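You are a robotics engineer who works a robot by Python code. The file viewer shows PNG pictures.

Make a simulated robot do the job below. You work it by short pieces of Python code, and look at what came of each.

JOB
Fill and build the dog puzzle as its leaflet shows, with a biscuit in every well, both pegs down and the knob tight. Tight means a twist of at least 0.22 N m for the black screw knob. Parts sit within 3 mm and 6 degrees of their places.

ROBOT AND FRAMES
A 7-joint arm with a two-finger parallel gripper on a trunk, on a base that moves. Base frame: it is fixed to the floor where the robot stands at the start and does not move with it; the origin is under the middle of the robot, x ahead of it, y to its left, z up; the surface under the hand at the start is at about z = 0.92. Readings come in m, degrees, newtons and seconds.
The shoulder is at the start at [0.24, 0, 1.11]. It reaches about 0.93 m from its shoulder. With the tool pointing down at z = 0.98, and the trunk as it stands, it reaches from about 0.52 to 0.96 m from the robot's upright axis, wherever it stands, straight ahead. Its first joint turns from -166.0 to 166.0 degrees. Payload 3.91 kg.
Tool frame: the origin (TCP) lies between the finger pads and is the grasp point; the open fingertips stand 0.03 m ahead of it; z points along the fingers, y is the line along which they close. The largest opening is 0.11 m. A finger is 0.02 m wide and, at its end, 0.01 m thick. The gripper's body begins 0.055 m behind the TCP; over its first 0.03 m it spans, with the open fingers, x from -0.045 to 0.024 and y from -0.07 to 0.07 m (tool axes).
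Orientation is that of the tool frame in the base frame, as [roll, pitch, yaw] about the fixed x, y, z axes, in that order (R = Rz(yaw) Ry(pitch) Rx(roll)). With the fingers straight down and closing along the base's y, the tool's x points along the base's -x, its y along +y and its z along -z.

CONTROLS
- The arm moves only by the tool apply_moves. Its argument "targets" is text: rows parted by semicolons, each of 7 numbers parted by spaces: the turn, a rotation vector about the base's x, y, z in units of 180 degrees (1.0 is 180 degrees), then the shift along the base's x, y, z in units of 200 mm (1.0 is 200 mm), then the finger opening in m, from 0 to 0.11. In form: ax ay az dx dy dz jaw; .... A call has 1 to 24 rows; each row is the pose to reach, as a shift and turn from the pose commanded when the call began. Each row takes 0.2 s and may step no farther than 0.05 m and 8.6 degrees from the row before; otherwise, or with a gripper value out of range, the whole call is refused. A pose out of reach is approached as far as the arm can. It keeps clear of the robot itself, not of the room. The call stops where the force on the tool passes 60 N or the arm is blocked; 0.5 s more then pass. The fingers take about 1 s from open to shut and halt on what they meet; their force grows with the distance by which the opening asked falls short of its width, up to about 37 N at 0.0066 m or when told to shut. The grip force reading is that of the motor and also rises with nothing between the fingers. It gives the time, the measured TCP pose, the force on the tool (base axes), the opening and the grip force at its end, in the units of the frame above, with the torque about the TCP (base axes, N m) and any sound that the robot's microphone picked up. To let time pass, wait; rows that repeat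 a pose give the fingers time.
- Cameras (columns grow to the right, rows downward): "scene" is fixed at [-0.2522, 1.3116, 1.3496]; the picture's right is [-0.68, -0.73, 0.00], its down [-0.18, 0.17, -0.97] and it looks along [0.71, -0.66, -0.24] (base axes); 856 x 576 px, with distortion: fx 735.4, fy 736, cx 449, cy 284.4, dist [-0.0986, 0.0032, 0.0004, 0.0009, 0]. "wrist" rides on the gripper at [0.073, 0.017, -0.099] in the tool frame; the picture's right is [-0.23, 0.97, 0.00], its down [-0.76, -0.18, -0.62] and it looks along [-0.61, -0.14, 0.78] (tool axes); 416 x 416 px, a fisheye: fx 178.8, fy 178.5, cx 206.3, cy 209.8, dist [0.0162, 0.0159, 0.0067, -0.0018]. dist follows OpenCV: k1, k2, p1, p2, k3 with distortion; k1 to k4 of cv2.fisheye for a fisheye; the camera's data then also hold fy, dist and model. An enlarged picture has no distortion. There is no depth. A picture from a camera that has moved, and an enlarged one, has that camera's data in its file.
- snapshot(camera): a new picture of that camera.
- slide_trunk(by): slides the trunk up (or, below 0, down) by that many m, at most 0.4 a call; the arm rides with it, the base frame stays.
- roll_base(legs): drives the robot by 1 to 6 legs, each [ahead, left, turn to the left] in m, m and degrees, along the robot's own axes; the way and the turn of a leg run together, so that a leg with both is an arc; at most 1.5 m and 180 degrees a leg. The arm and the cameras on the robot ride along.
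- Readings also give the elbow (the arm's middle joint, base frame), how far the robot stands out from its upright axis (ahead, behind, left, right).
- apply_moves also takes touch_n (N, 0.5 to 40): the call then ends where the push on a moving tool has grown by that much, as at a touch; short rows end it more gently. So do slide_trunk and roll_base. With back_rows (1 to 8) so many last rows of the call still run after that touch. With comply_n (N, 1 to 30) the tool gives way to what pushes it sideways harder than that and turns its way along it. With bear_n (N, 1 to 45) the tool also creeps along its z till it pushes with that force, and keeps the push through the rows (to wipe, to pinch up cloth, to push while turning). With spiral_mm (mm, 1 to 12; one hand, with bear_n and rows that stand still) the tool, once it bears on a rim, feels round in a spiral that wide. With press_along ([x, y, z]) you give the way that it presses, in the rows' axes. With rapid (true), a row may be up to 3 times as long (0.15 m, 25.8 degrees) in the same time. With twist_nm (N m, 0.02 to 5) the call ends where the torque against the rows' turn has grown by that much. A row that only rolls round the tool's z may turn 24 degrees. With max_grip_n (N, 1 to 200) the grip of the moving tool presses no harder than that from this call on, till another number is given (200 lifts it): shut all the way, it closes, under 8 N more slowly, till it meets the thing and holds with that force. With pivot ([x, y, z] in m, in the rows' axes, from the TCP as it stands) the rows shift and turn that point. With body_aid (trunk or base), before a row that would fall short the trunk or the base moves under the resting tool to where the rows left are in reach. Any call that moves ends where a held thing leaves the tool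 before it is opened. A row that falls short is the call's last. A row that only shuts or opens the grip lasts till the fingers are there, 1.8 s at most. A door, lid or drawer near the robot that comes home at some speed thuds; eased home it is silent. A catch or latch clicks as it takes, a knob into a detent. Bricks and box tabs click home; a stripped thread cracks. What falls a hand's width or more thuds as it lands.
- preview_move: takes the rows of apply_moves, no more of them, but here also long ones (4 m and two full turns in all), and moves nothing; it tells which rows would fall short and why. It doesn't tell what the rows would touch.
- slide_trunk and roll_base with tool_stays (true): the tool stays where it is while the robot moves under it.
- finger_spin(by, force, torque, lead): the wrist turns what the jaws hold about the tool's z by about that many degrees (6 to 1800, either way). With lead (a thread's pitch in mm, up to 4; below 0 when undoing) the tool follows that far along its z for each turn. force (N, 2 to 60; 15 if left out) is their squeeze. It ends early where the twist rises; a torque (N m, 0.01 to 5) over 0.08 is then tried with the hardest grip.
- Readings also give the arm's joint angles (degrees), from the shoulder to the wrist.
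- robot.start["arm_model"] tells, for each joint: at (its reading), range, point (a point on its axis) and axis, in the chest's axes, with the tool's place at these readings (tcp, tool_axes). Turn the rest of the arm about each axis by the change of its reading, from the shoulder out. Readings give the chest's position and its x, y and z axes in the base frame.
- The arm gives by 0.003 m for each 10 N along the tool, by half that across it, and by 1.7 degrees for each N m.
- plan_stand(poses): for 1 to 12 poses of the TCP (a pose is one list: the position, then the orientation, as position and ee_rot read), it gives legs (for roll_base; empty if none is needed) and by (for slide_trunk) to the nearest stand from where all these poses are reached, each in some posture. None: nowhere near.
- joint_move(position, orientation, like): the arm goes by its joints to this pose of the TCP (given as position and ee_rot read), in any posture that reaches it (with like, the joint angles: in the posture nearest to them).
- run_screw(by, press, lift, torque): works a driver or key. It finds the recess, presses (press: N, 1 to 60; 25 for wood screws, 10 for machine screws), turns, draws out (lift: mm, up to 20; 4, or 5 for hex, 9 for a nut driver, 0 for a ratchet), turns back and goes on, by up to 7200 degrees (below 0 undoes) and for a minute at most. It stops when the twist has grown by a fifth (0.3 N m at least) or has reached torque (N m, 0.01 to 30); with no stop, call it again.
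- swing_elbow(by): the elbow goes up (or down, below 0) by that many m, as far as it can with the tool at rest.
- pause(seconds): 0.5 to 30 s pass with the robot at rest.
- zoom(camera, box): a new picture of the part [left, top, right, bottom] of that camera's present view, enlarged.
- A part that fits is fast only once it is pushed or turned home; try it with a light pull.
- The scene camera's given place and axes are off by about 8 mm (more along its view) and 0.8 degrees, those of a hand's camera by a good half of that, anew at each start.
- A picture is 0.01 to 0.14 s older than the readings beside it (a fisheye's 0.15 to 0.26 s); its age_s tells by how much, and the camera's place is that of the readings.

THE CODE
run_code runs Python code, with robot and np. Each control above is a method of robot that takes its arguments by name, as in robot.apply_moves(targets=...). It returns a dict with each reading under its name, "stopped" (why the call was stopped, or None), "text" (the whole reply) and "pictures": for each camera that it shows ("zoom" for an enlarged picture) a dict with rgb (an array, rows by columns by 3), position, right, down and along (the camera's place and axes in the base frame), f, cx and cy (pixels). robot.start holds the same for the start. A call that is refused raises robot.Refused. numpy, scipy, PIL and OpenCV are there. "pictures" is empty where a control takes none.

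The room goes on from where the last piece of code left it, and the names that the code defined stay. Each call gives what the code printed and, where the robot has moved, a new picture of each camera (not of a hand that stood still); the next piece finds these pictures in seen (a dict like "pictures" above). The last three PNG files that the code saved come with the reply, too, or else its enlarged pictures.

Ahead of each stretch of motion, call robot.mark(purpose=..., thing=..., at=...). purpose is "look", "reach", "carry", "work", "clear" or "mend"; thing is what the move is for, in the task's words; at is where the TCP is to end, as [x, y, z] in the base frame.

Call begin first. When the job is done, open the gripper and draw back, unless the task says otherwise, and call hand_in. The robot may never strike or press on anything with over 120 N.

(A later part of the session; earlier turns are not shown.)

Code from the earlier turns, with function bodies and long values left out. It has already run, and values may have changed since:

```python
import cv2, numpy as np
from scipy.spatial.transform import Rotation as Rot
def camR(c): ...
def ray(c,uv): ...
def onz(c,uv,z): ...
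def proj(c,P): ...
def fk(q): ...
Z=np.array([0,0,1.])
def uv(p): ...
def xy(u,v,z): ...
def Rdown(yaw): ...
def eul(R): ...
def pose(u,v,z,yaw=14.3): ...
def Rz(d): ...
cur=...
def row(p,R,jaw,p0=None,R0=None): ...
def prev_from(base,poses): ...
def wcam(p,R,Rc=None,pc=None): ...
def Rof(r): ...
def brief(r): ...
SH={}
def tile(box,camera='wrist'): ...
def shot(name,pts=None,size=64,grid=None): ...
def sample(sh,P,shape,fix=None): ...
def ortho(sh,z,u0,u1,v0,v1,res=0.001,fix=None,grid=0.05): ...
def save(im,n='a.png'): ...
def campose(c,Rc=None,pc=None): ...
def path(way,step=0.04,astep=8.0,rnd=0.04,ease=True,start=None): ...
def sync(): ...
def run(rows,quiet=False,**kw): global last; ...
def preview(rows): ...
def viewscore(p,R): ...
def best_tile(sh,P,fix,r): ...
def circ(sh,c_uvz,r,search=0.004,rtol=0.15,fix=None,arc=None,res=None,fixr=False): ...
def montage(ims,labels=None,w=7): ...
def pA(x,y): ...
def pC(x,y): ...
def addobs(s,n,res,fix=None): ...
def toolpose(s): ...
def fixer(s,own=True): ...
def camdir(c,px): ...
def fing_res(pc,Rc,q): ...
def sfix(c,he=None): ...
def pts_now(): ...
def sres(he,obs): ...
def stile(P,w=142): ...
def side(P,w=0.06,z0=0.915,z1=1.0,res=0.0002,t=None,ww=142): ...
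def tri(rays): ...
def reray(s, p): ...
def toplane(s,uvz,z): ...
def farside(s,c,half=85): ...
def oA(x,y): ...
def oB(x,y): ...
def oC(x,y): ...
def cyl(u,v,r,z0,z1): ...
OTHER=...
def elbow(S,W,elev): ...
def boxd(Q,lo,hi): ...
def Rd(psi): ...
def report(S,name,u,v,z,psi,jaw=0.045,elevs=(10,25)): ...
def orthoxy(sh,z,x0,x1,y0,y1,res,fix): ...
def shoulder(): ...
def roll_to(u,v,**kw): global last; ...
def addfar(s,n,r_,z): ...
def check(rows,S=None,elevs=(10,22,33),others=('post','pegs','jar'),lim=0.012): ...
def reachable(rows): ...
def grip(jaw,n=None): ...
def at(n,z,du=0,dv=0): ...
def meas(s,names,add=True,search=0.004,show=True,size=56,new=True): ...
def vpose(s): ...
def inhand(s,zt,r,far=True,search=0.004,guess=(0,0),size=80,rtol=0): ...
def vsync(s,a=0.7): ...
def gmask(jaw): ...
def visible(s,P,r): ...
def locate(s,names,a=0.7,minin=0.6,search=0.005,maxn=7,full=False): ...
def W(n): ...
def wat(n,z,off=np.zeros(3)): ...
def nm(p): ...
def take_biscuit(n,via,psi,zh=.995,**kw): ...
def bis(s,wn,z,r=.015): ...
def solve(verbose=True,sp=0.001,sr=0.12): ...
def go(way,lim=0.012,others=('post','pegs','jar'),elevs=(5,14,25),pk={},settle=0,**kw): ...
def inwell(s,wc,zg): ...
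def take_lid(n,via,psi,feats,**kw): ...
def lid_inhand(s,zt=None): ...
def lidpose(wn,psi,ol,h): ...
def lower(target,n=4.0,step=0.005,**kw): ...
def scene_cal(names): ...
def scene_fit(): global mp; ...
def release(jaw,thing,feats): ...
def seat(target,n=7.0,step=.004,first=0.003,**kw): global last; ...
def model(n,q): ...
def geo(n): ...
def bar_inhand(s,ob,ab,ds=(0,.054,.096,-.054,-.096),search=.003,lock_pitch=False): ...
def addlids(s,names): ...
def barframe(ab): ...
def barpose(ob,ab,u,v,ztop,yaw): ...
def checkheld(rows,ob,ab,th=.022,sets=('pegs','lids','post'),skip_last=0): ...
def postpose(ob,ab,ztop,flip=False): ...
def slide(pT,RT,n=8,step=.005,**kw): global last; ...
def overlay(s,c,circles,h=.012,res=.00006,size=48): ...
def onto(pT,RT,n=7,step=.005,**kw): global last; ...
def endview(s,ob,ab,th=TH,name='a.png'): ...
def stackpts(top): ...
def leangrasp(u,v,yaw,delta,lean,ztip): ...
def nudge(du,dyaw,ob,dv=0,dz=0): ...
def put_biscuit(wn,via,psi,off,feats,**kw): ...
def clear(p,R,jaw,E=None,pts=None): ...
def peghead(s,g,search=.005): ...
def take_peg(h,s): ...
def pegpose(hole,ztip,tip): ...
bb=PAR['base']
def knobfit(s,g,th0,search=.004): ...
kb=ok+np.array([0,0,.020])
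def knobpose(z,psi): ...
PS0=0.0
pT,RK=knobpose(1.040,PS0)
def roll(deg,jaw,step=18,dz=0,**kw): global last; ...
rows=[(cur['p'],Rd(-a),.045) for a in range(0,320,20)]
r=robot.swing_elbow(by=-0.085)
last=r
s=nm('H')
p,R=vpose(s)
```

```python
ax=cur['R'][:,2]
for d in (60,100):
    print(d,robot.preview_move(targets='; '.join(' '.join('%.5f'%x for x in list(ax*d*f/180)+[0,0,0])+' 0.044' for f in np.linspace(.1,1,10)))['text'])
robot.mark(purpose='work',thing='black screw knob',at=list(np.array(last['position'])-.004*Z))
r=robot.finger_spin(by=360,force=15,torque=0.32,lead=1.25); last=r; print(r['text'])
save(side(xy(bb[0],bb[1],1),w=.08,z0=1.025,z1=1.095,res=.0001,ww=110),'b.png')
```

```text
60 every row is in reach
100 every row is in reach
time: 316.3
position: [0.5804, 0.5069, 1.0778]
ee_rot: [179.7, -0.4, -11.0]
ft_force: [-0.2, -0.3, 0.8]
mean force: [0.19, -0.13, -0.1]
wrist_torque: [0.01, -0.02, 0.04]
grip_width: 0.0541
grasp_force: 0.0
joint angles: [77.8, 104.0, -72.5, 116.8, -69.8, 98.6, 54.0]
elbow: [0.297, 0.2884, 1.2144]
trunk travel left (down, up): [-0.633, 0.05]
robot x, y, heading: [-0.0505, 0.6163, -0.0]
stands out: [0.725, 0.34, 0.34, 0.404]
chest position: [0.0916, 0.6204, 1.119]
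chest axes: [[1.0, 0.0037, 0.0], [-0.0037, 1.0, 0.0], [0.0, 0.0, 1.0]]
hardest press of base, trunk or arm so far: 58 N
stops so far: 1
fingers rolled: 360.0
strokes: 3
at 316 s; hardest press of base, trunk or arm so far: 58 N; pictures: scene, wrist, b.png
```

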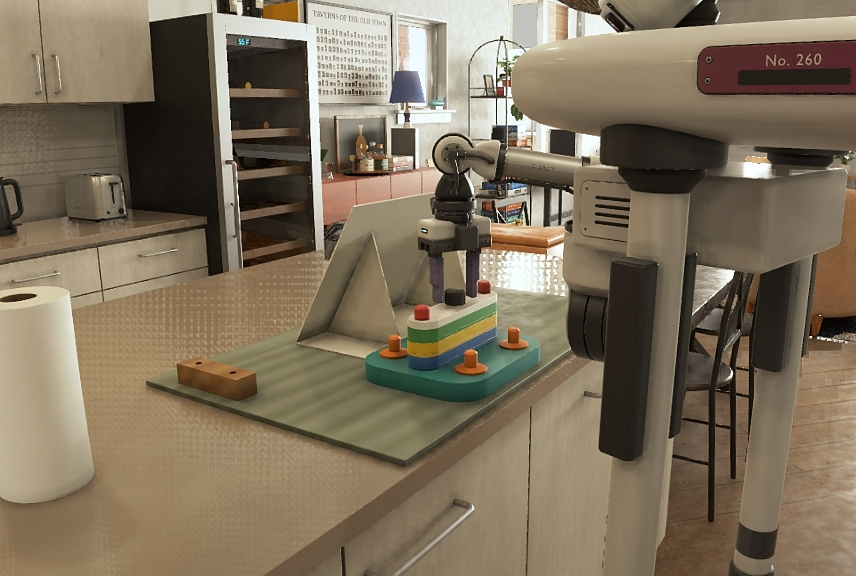

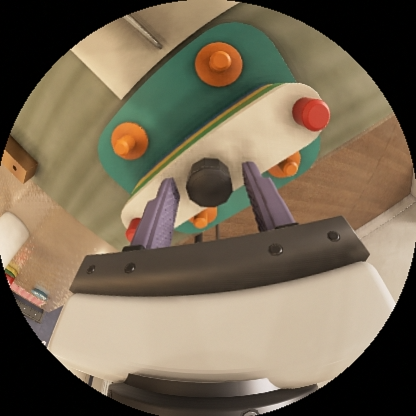

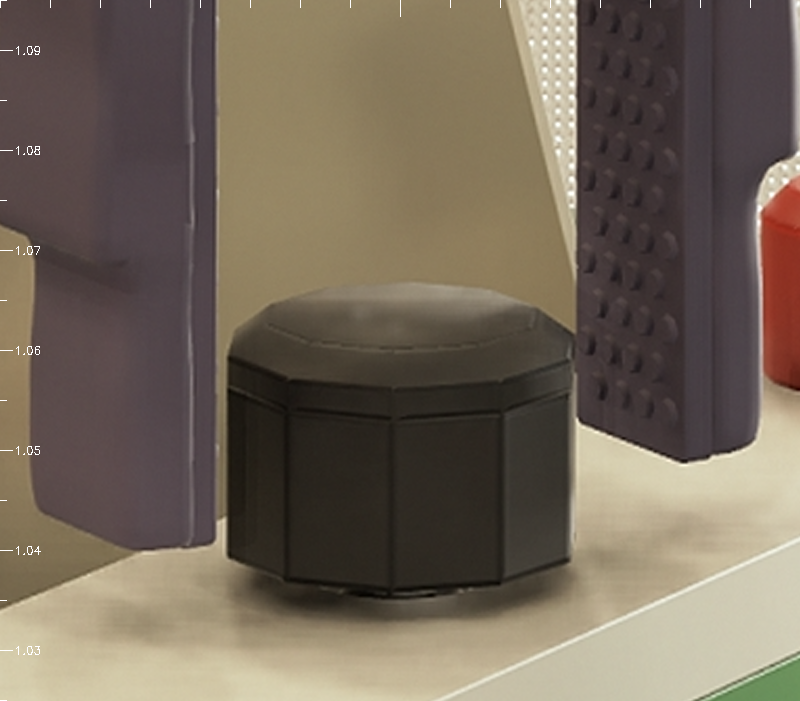

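```python
r=robot.swing_elbow(by=-0.045); last=r; brief(r)
r=robot.finger_spin(by=480,force=15,torque=0.32,lead=1.25); last=r; print(r['text'])
save(side(xy(bb[0],bb[1],1),w=.08,z0=1.025,z1=1.095,res=.0001,ww=110),'b.png')
```

```text
t 317.2 stop None pos [0.5802 0.5069 1.078 ] uv [0.6874 0.3479 1.078 ] rot [179.8, -0.4, -11.0] F [-0.3, 0.2, 0.0] T [-0.01, 0.03, -0.05] w 0.0541 g 0.1 q [75.7, 98.3, -69.0, 116.8, -73.1, 104.4, 55.9] elb [0.3704 0.201  1.18  ]
time: 360.2
position: [0.5792, 0.5062, 1.0744]
ee_rot: [178.9, 0.0, 48.9]
ft_force: [0.7, 0.5, -0.2]
mean force: [-0.22, -0.3, -0.16]
wrist_torque: [0.01, 0.03, -0.01]
grip_width: 0.0541
grasp_force: 0.1
joint angles: [73.1, 92.1, -65.1, 117.2, -77.2, 111.0, -1.9]
elbow: [0.3293, 0.2892, 1.1447]
trunk travel left (down, up): [-0.63, 0.052]
robot x, y, heading: [-0.0505, 0.6163, -0.0]
stands out: [0.715, 0.34, 0.34, 0.405]
chest position: [0.0911, 0.6192, 1.1152]
chest axes: [[1.0, 0.0037, 0.0], [-0.0037, 1.0, 0.0], [0.0, 0.0, 1.0]]
hardest press of base, trunk or arm so far: 58 N
stops so far: 1
fingers rolled: 480.0
strokes: 5
at 360 s; hardest press of base, trunk or arm so far: 58 N; pictures: scene, wrist, b.png
```

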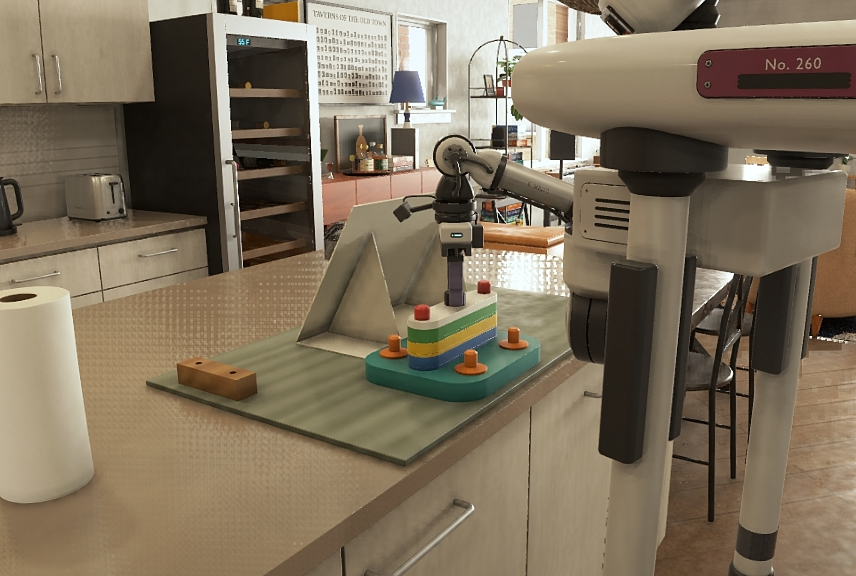

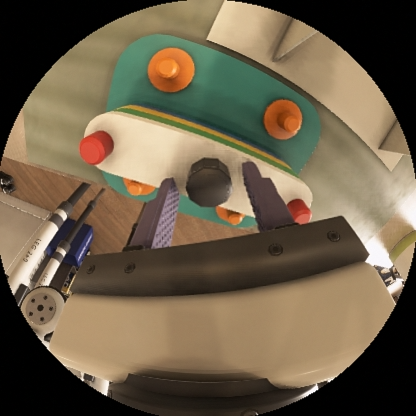

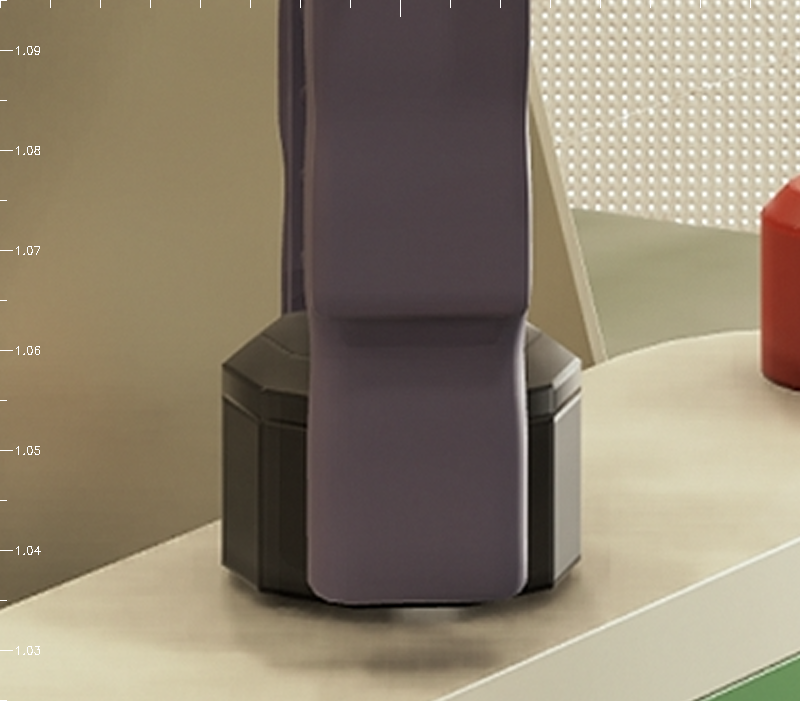

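```python
sync(); s=nm('H'); locate(s,['mNL','mNR','mFL','mFR'],a=0); p,R=vpose(s); e=uv(p+R@np.array([0,0,.022]))-np.r_[bb[:2],1.0525]; print('tips - post',e*1000,eul(R))
if np.hypot(*e[:2])<.0018:
    r=robot.finger_spin(by=600,force=15,torque=0.32,lead=1.25); last=r; print(r['text'])
    save(side(xy(bb[0],bb[1],1),w=.08,z0=1.025,z1=1.095,res=.0001,ww=110),'b.png')
```

```text
H78 used [('mFL', 0.1), ('mFR', 0.2)] corr [ 0.0006 -0.0003 -0.     -0.0122 -0.0158  0.0029]
tips - post [-0.0837 -0.1585  0.6281] [179.0145   0.0239  48.8689]
time: 398.6
position: [0.5799, 0.506, 1.0726]
ee_rot: [178.6, -0.2, 47.9]
ft_force: [-0.3, -0.6, 0.3]
mean force: [-0.04, -0.02, 0.05]
wrist_torque: [0.01, -0.02, 0.0]
grip_width: 0.0541
grasp_force: 0.0
joint angles: [74.5, 94.3, -67.0, 117.8, -76.3, 107.7, -1.6]
elbow: [0.3173, 0.2849, 1.1587]
trunk travel left (down, up): [-0.633, 0.05]
robot x, y, heading: [-0.0505, 0.6163, -0.0]
stands out: [0.715, 0.34, 0.34, 0.404]
chest position: [0.0911, 0.6207, 1.1173]
chest axes: [[1.0, 0.0037, 0.0], [-0.0037, 1.0, 0.0], [0.0, 0.0, 1.0]]
hardest press of base, trunk or arm so far: 58 N
stops so far: 1
fingers rolled: 419.0
strokes: 5
stopped: the twist at the wrist rose to the torque asked for
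at 399 s; hardest press of base, trunk or arm so far: 58 N; pictures: scene, wrist, m.png, b.png
```

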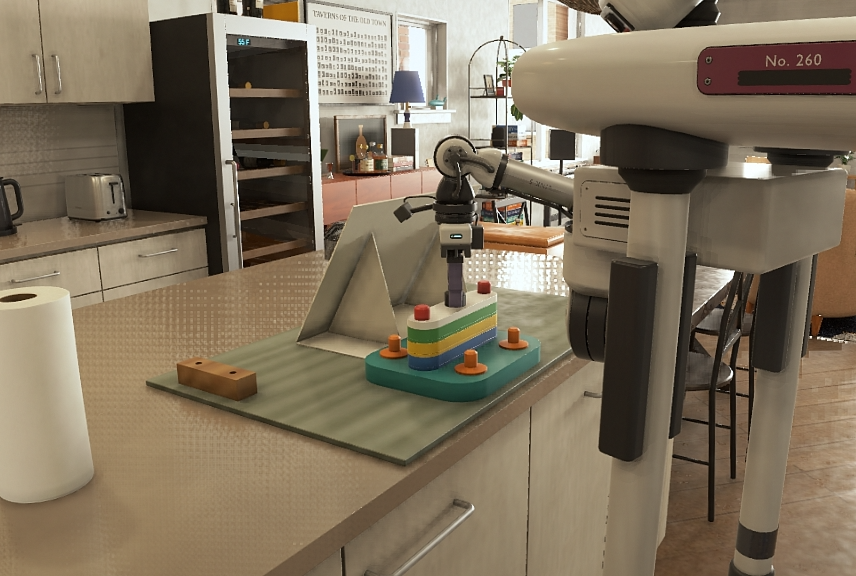

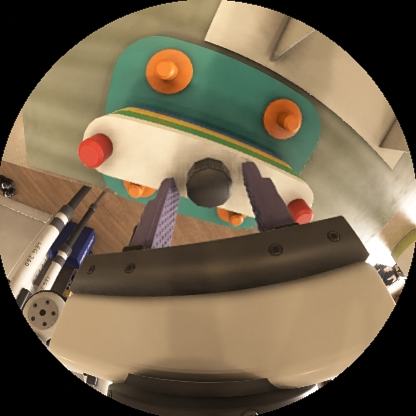

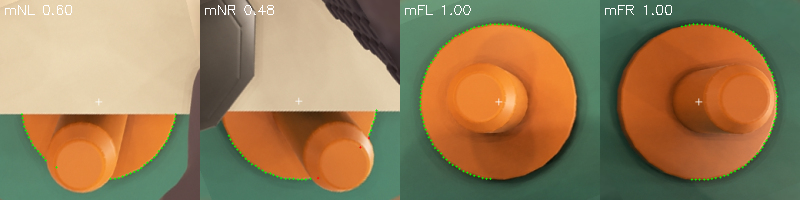

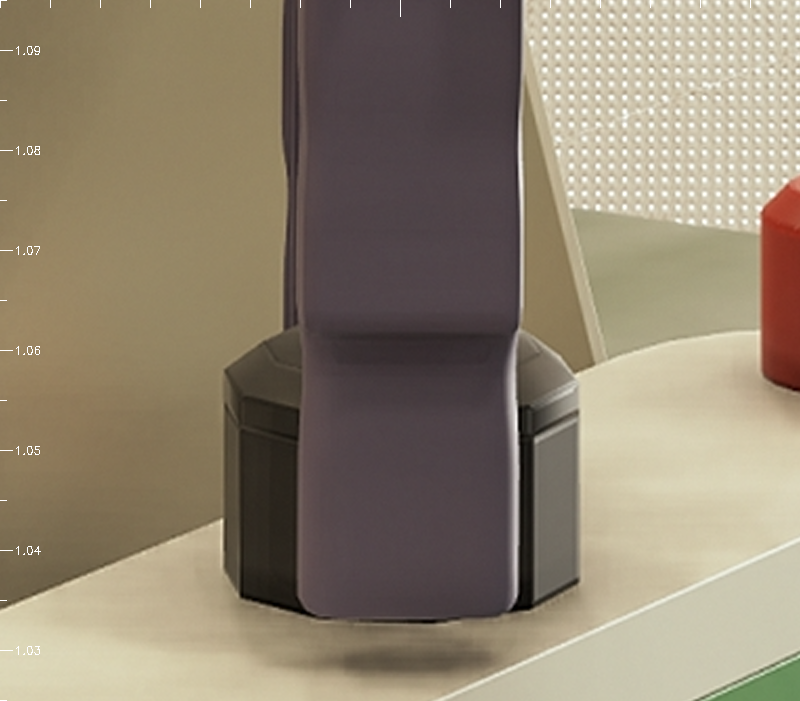

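```python
sync(); cur['jaw']=.054
OTHER['knob']=np.array(cyl(bb[0],bb[1],.018,1.038,1.061))
pE=xy(.665,.40,1.165); psi=last['ee_rot'][2]-180-14.3
robot.mark(purpose='clear',thing='black screw knob',at=list(pE))
go([(cur['p']+.055*Z,None,.07),(pE,Rd(psi),.11)],pk=dict(rnd=.03,step=.035),settle=1,elevs=(5,15),others=('heads','knob'),lim=.005)
print(last['text'])
z=robot.zoom(camera='scene',box=[350,260,560,401]); save(z['pictures']['zoom']['rgb'],'a.png')
save(np.hstack([side(xy(bb[0],bb[1]+.096,1),w=.07,z0=.945,z1=1.075,res=.00016,ww=190),side(xy(bb[0],bb[1],1),w=.07,z0=.945,z1=1.075,res=.00016,ww=190),side(xy(bb[0],bb[1]-.096,1),w=.07,z0=.945,z1=1.075,res=.00016,ww=190)]),'b.png')
s=nm('F'); shot(s,grid=(40,20,380,250))
save(ortho(SH[s],.964,.55,.83,.18,.52,.0004,fix=fixer(s),grid=.025),'c.png')
for n in ['mNL','mNR','mFL','mFR']:
    g,_,_=geo(n)
    if visible(s,xy(*g),.025)>.7:
        res=circ(SH[s],g,.025,search=.004,rtol=0,fix=fixer(s),arc=farside(s,g,100),fixr=True); print(n,'off its well mm',(res['c']-W('w'+n[1:]))[:2]*1000,'%.2f'%res['inl'])
```

```text
check 5 rows D 0.439..0.451 knob/fing 0.011@0; heads/fing 0.047@0; stand/cam 0.067@0; knob/body 0.084@0
t 400.0 stop None pos [0.5453 0.5519 1.1657] uv [0.6647 0.4001 1.1657] rot [179.8, -0.2, 47.9] F [0.1, 0.2, 0.4] T [0.01, -0.02, -0.01] w 0.1099 g 0.0 q [75.8, 110.5, -60.7, 116.2, -57.9, 104.7, 2.3] elb [0.369  0.2259 1.262 ]
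   err mm [-0.2959  0.0394  0.7   ] deg [ 0.0143 -0.2825 -0.0003]
time: 400.0
position: [0.5453, 0.5519, 1.1657]
ee_rot: [179.8, -0.2, 47.9]
ft_force: [0.1, 0.2, 0.4]
wrist_torque: [0.01, -0.02, -0.01]
grip_width: 0.1099
grasp_force: 0.0
joint angles: [75.8, 110.5, -60.7, 116.2, -57.9, 104.7, 2.3]
elbow: [0.3018, 0.31, 1.262]
joints allow a turn about the tool's z of: [20.0, -180.0]
trunk travel left (down, up): [-0.633, 0.05]
robot x, y, heading: [-0.0505, 0.6163, -0.0]
stands out: [0.682, 0.34, 0.34, 0.387]
chest position: [0.0903, 0.6199, 1.1185]
chest axes: [[1.0, 0.0037, 0.0], [-0.0037, 1.0, 0.0001], [0.0, -0.0001, 1.0]]
hardest press of base, trunk or arm so far: 58 N
stops so far: 1
mNL off its well mm [0.0277 1.4246] 1.00
mNR off its well mm [-0.3175  0.0257] 0.84
mFL off its well mm [1.0193 0.93  ] 1.00
mFR off its well mm [-0.4159  0.6514] 1.00
at 400 s; hardest press of base, trunk or arm so far: 58 N; pictures: scene, wrist, a.png, b.png, c.png
```

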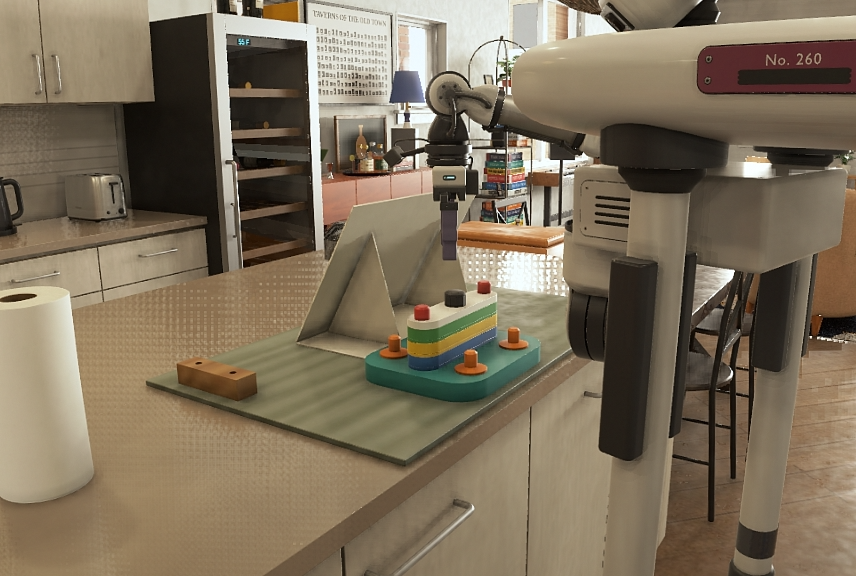

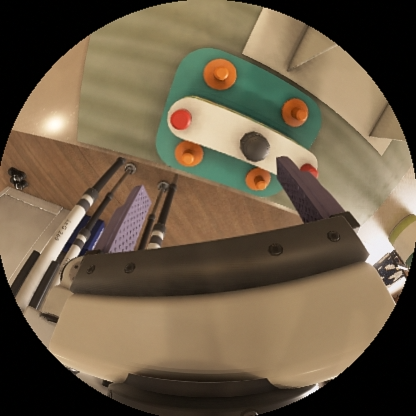

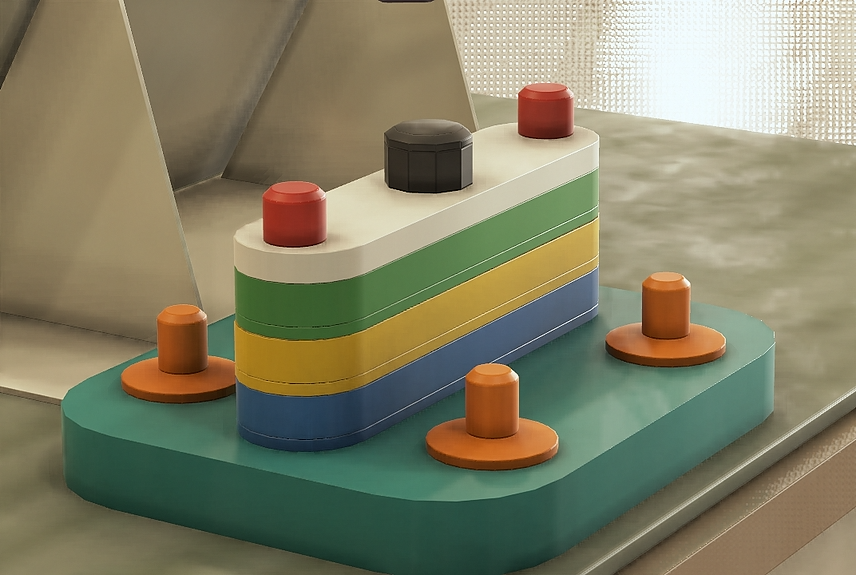

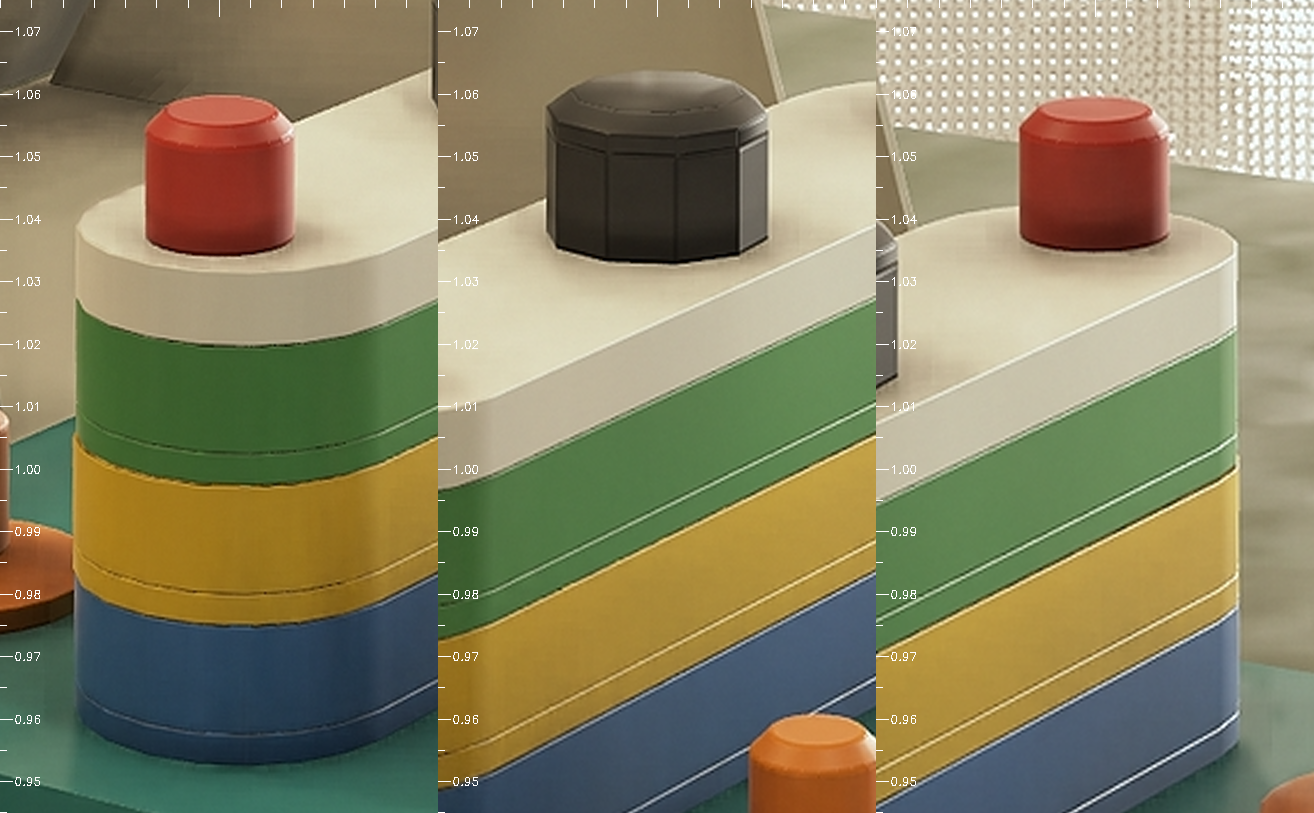

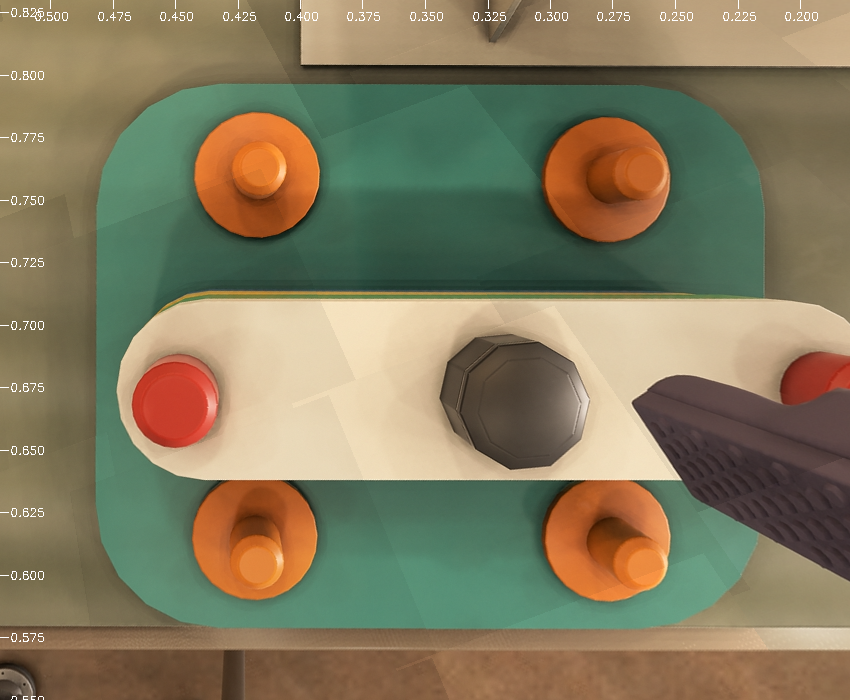

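Request:
hand_in()

```text
Handed in.
```

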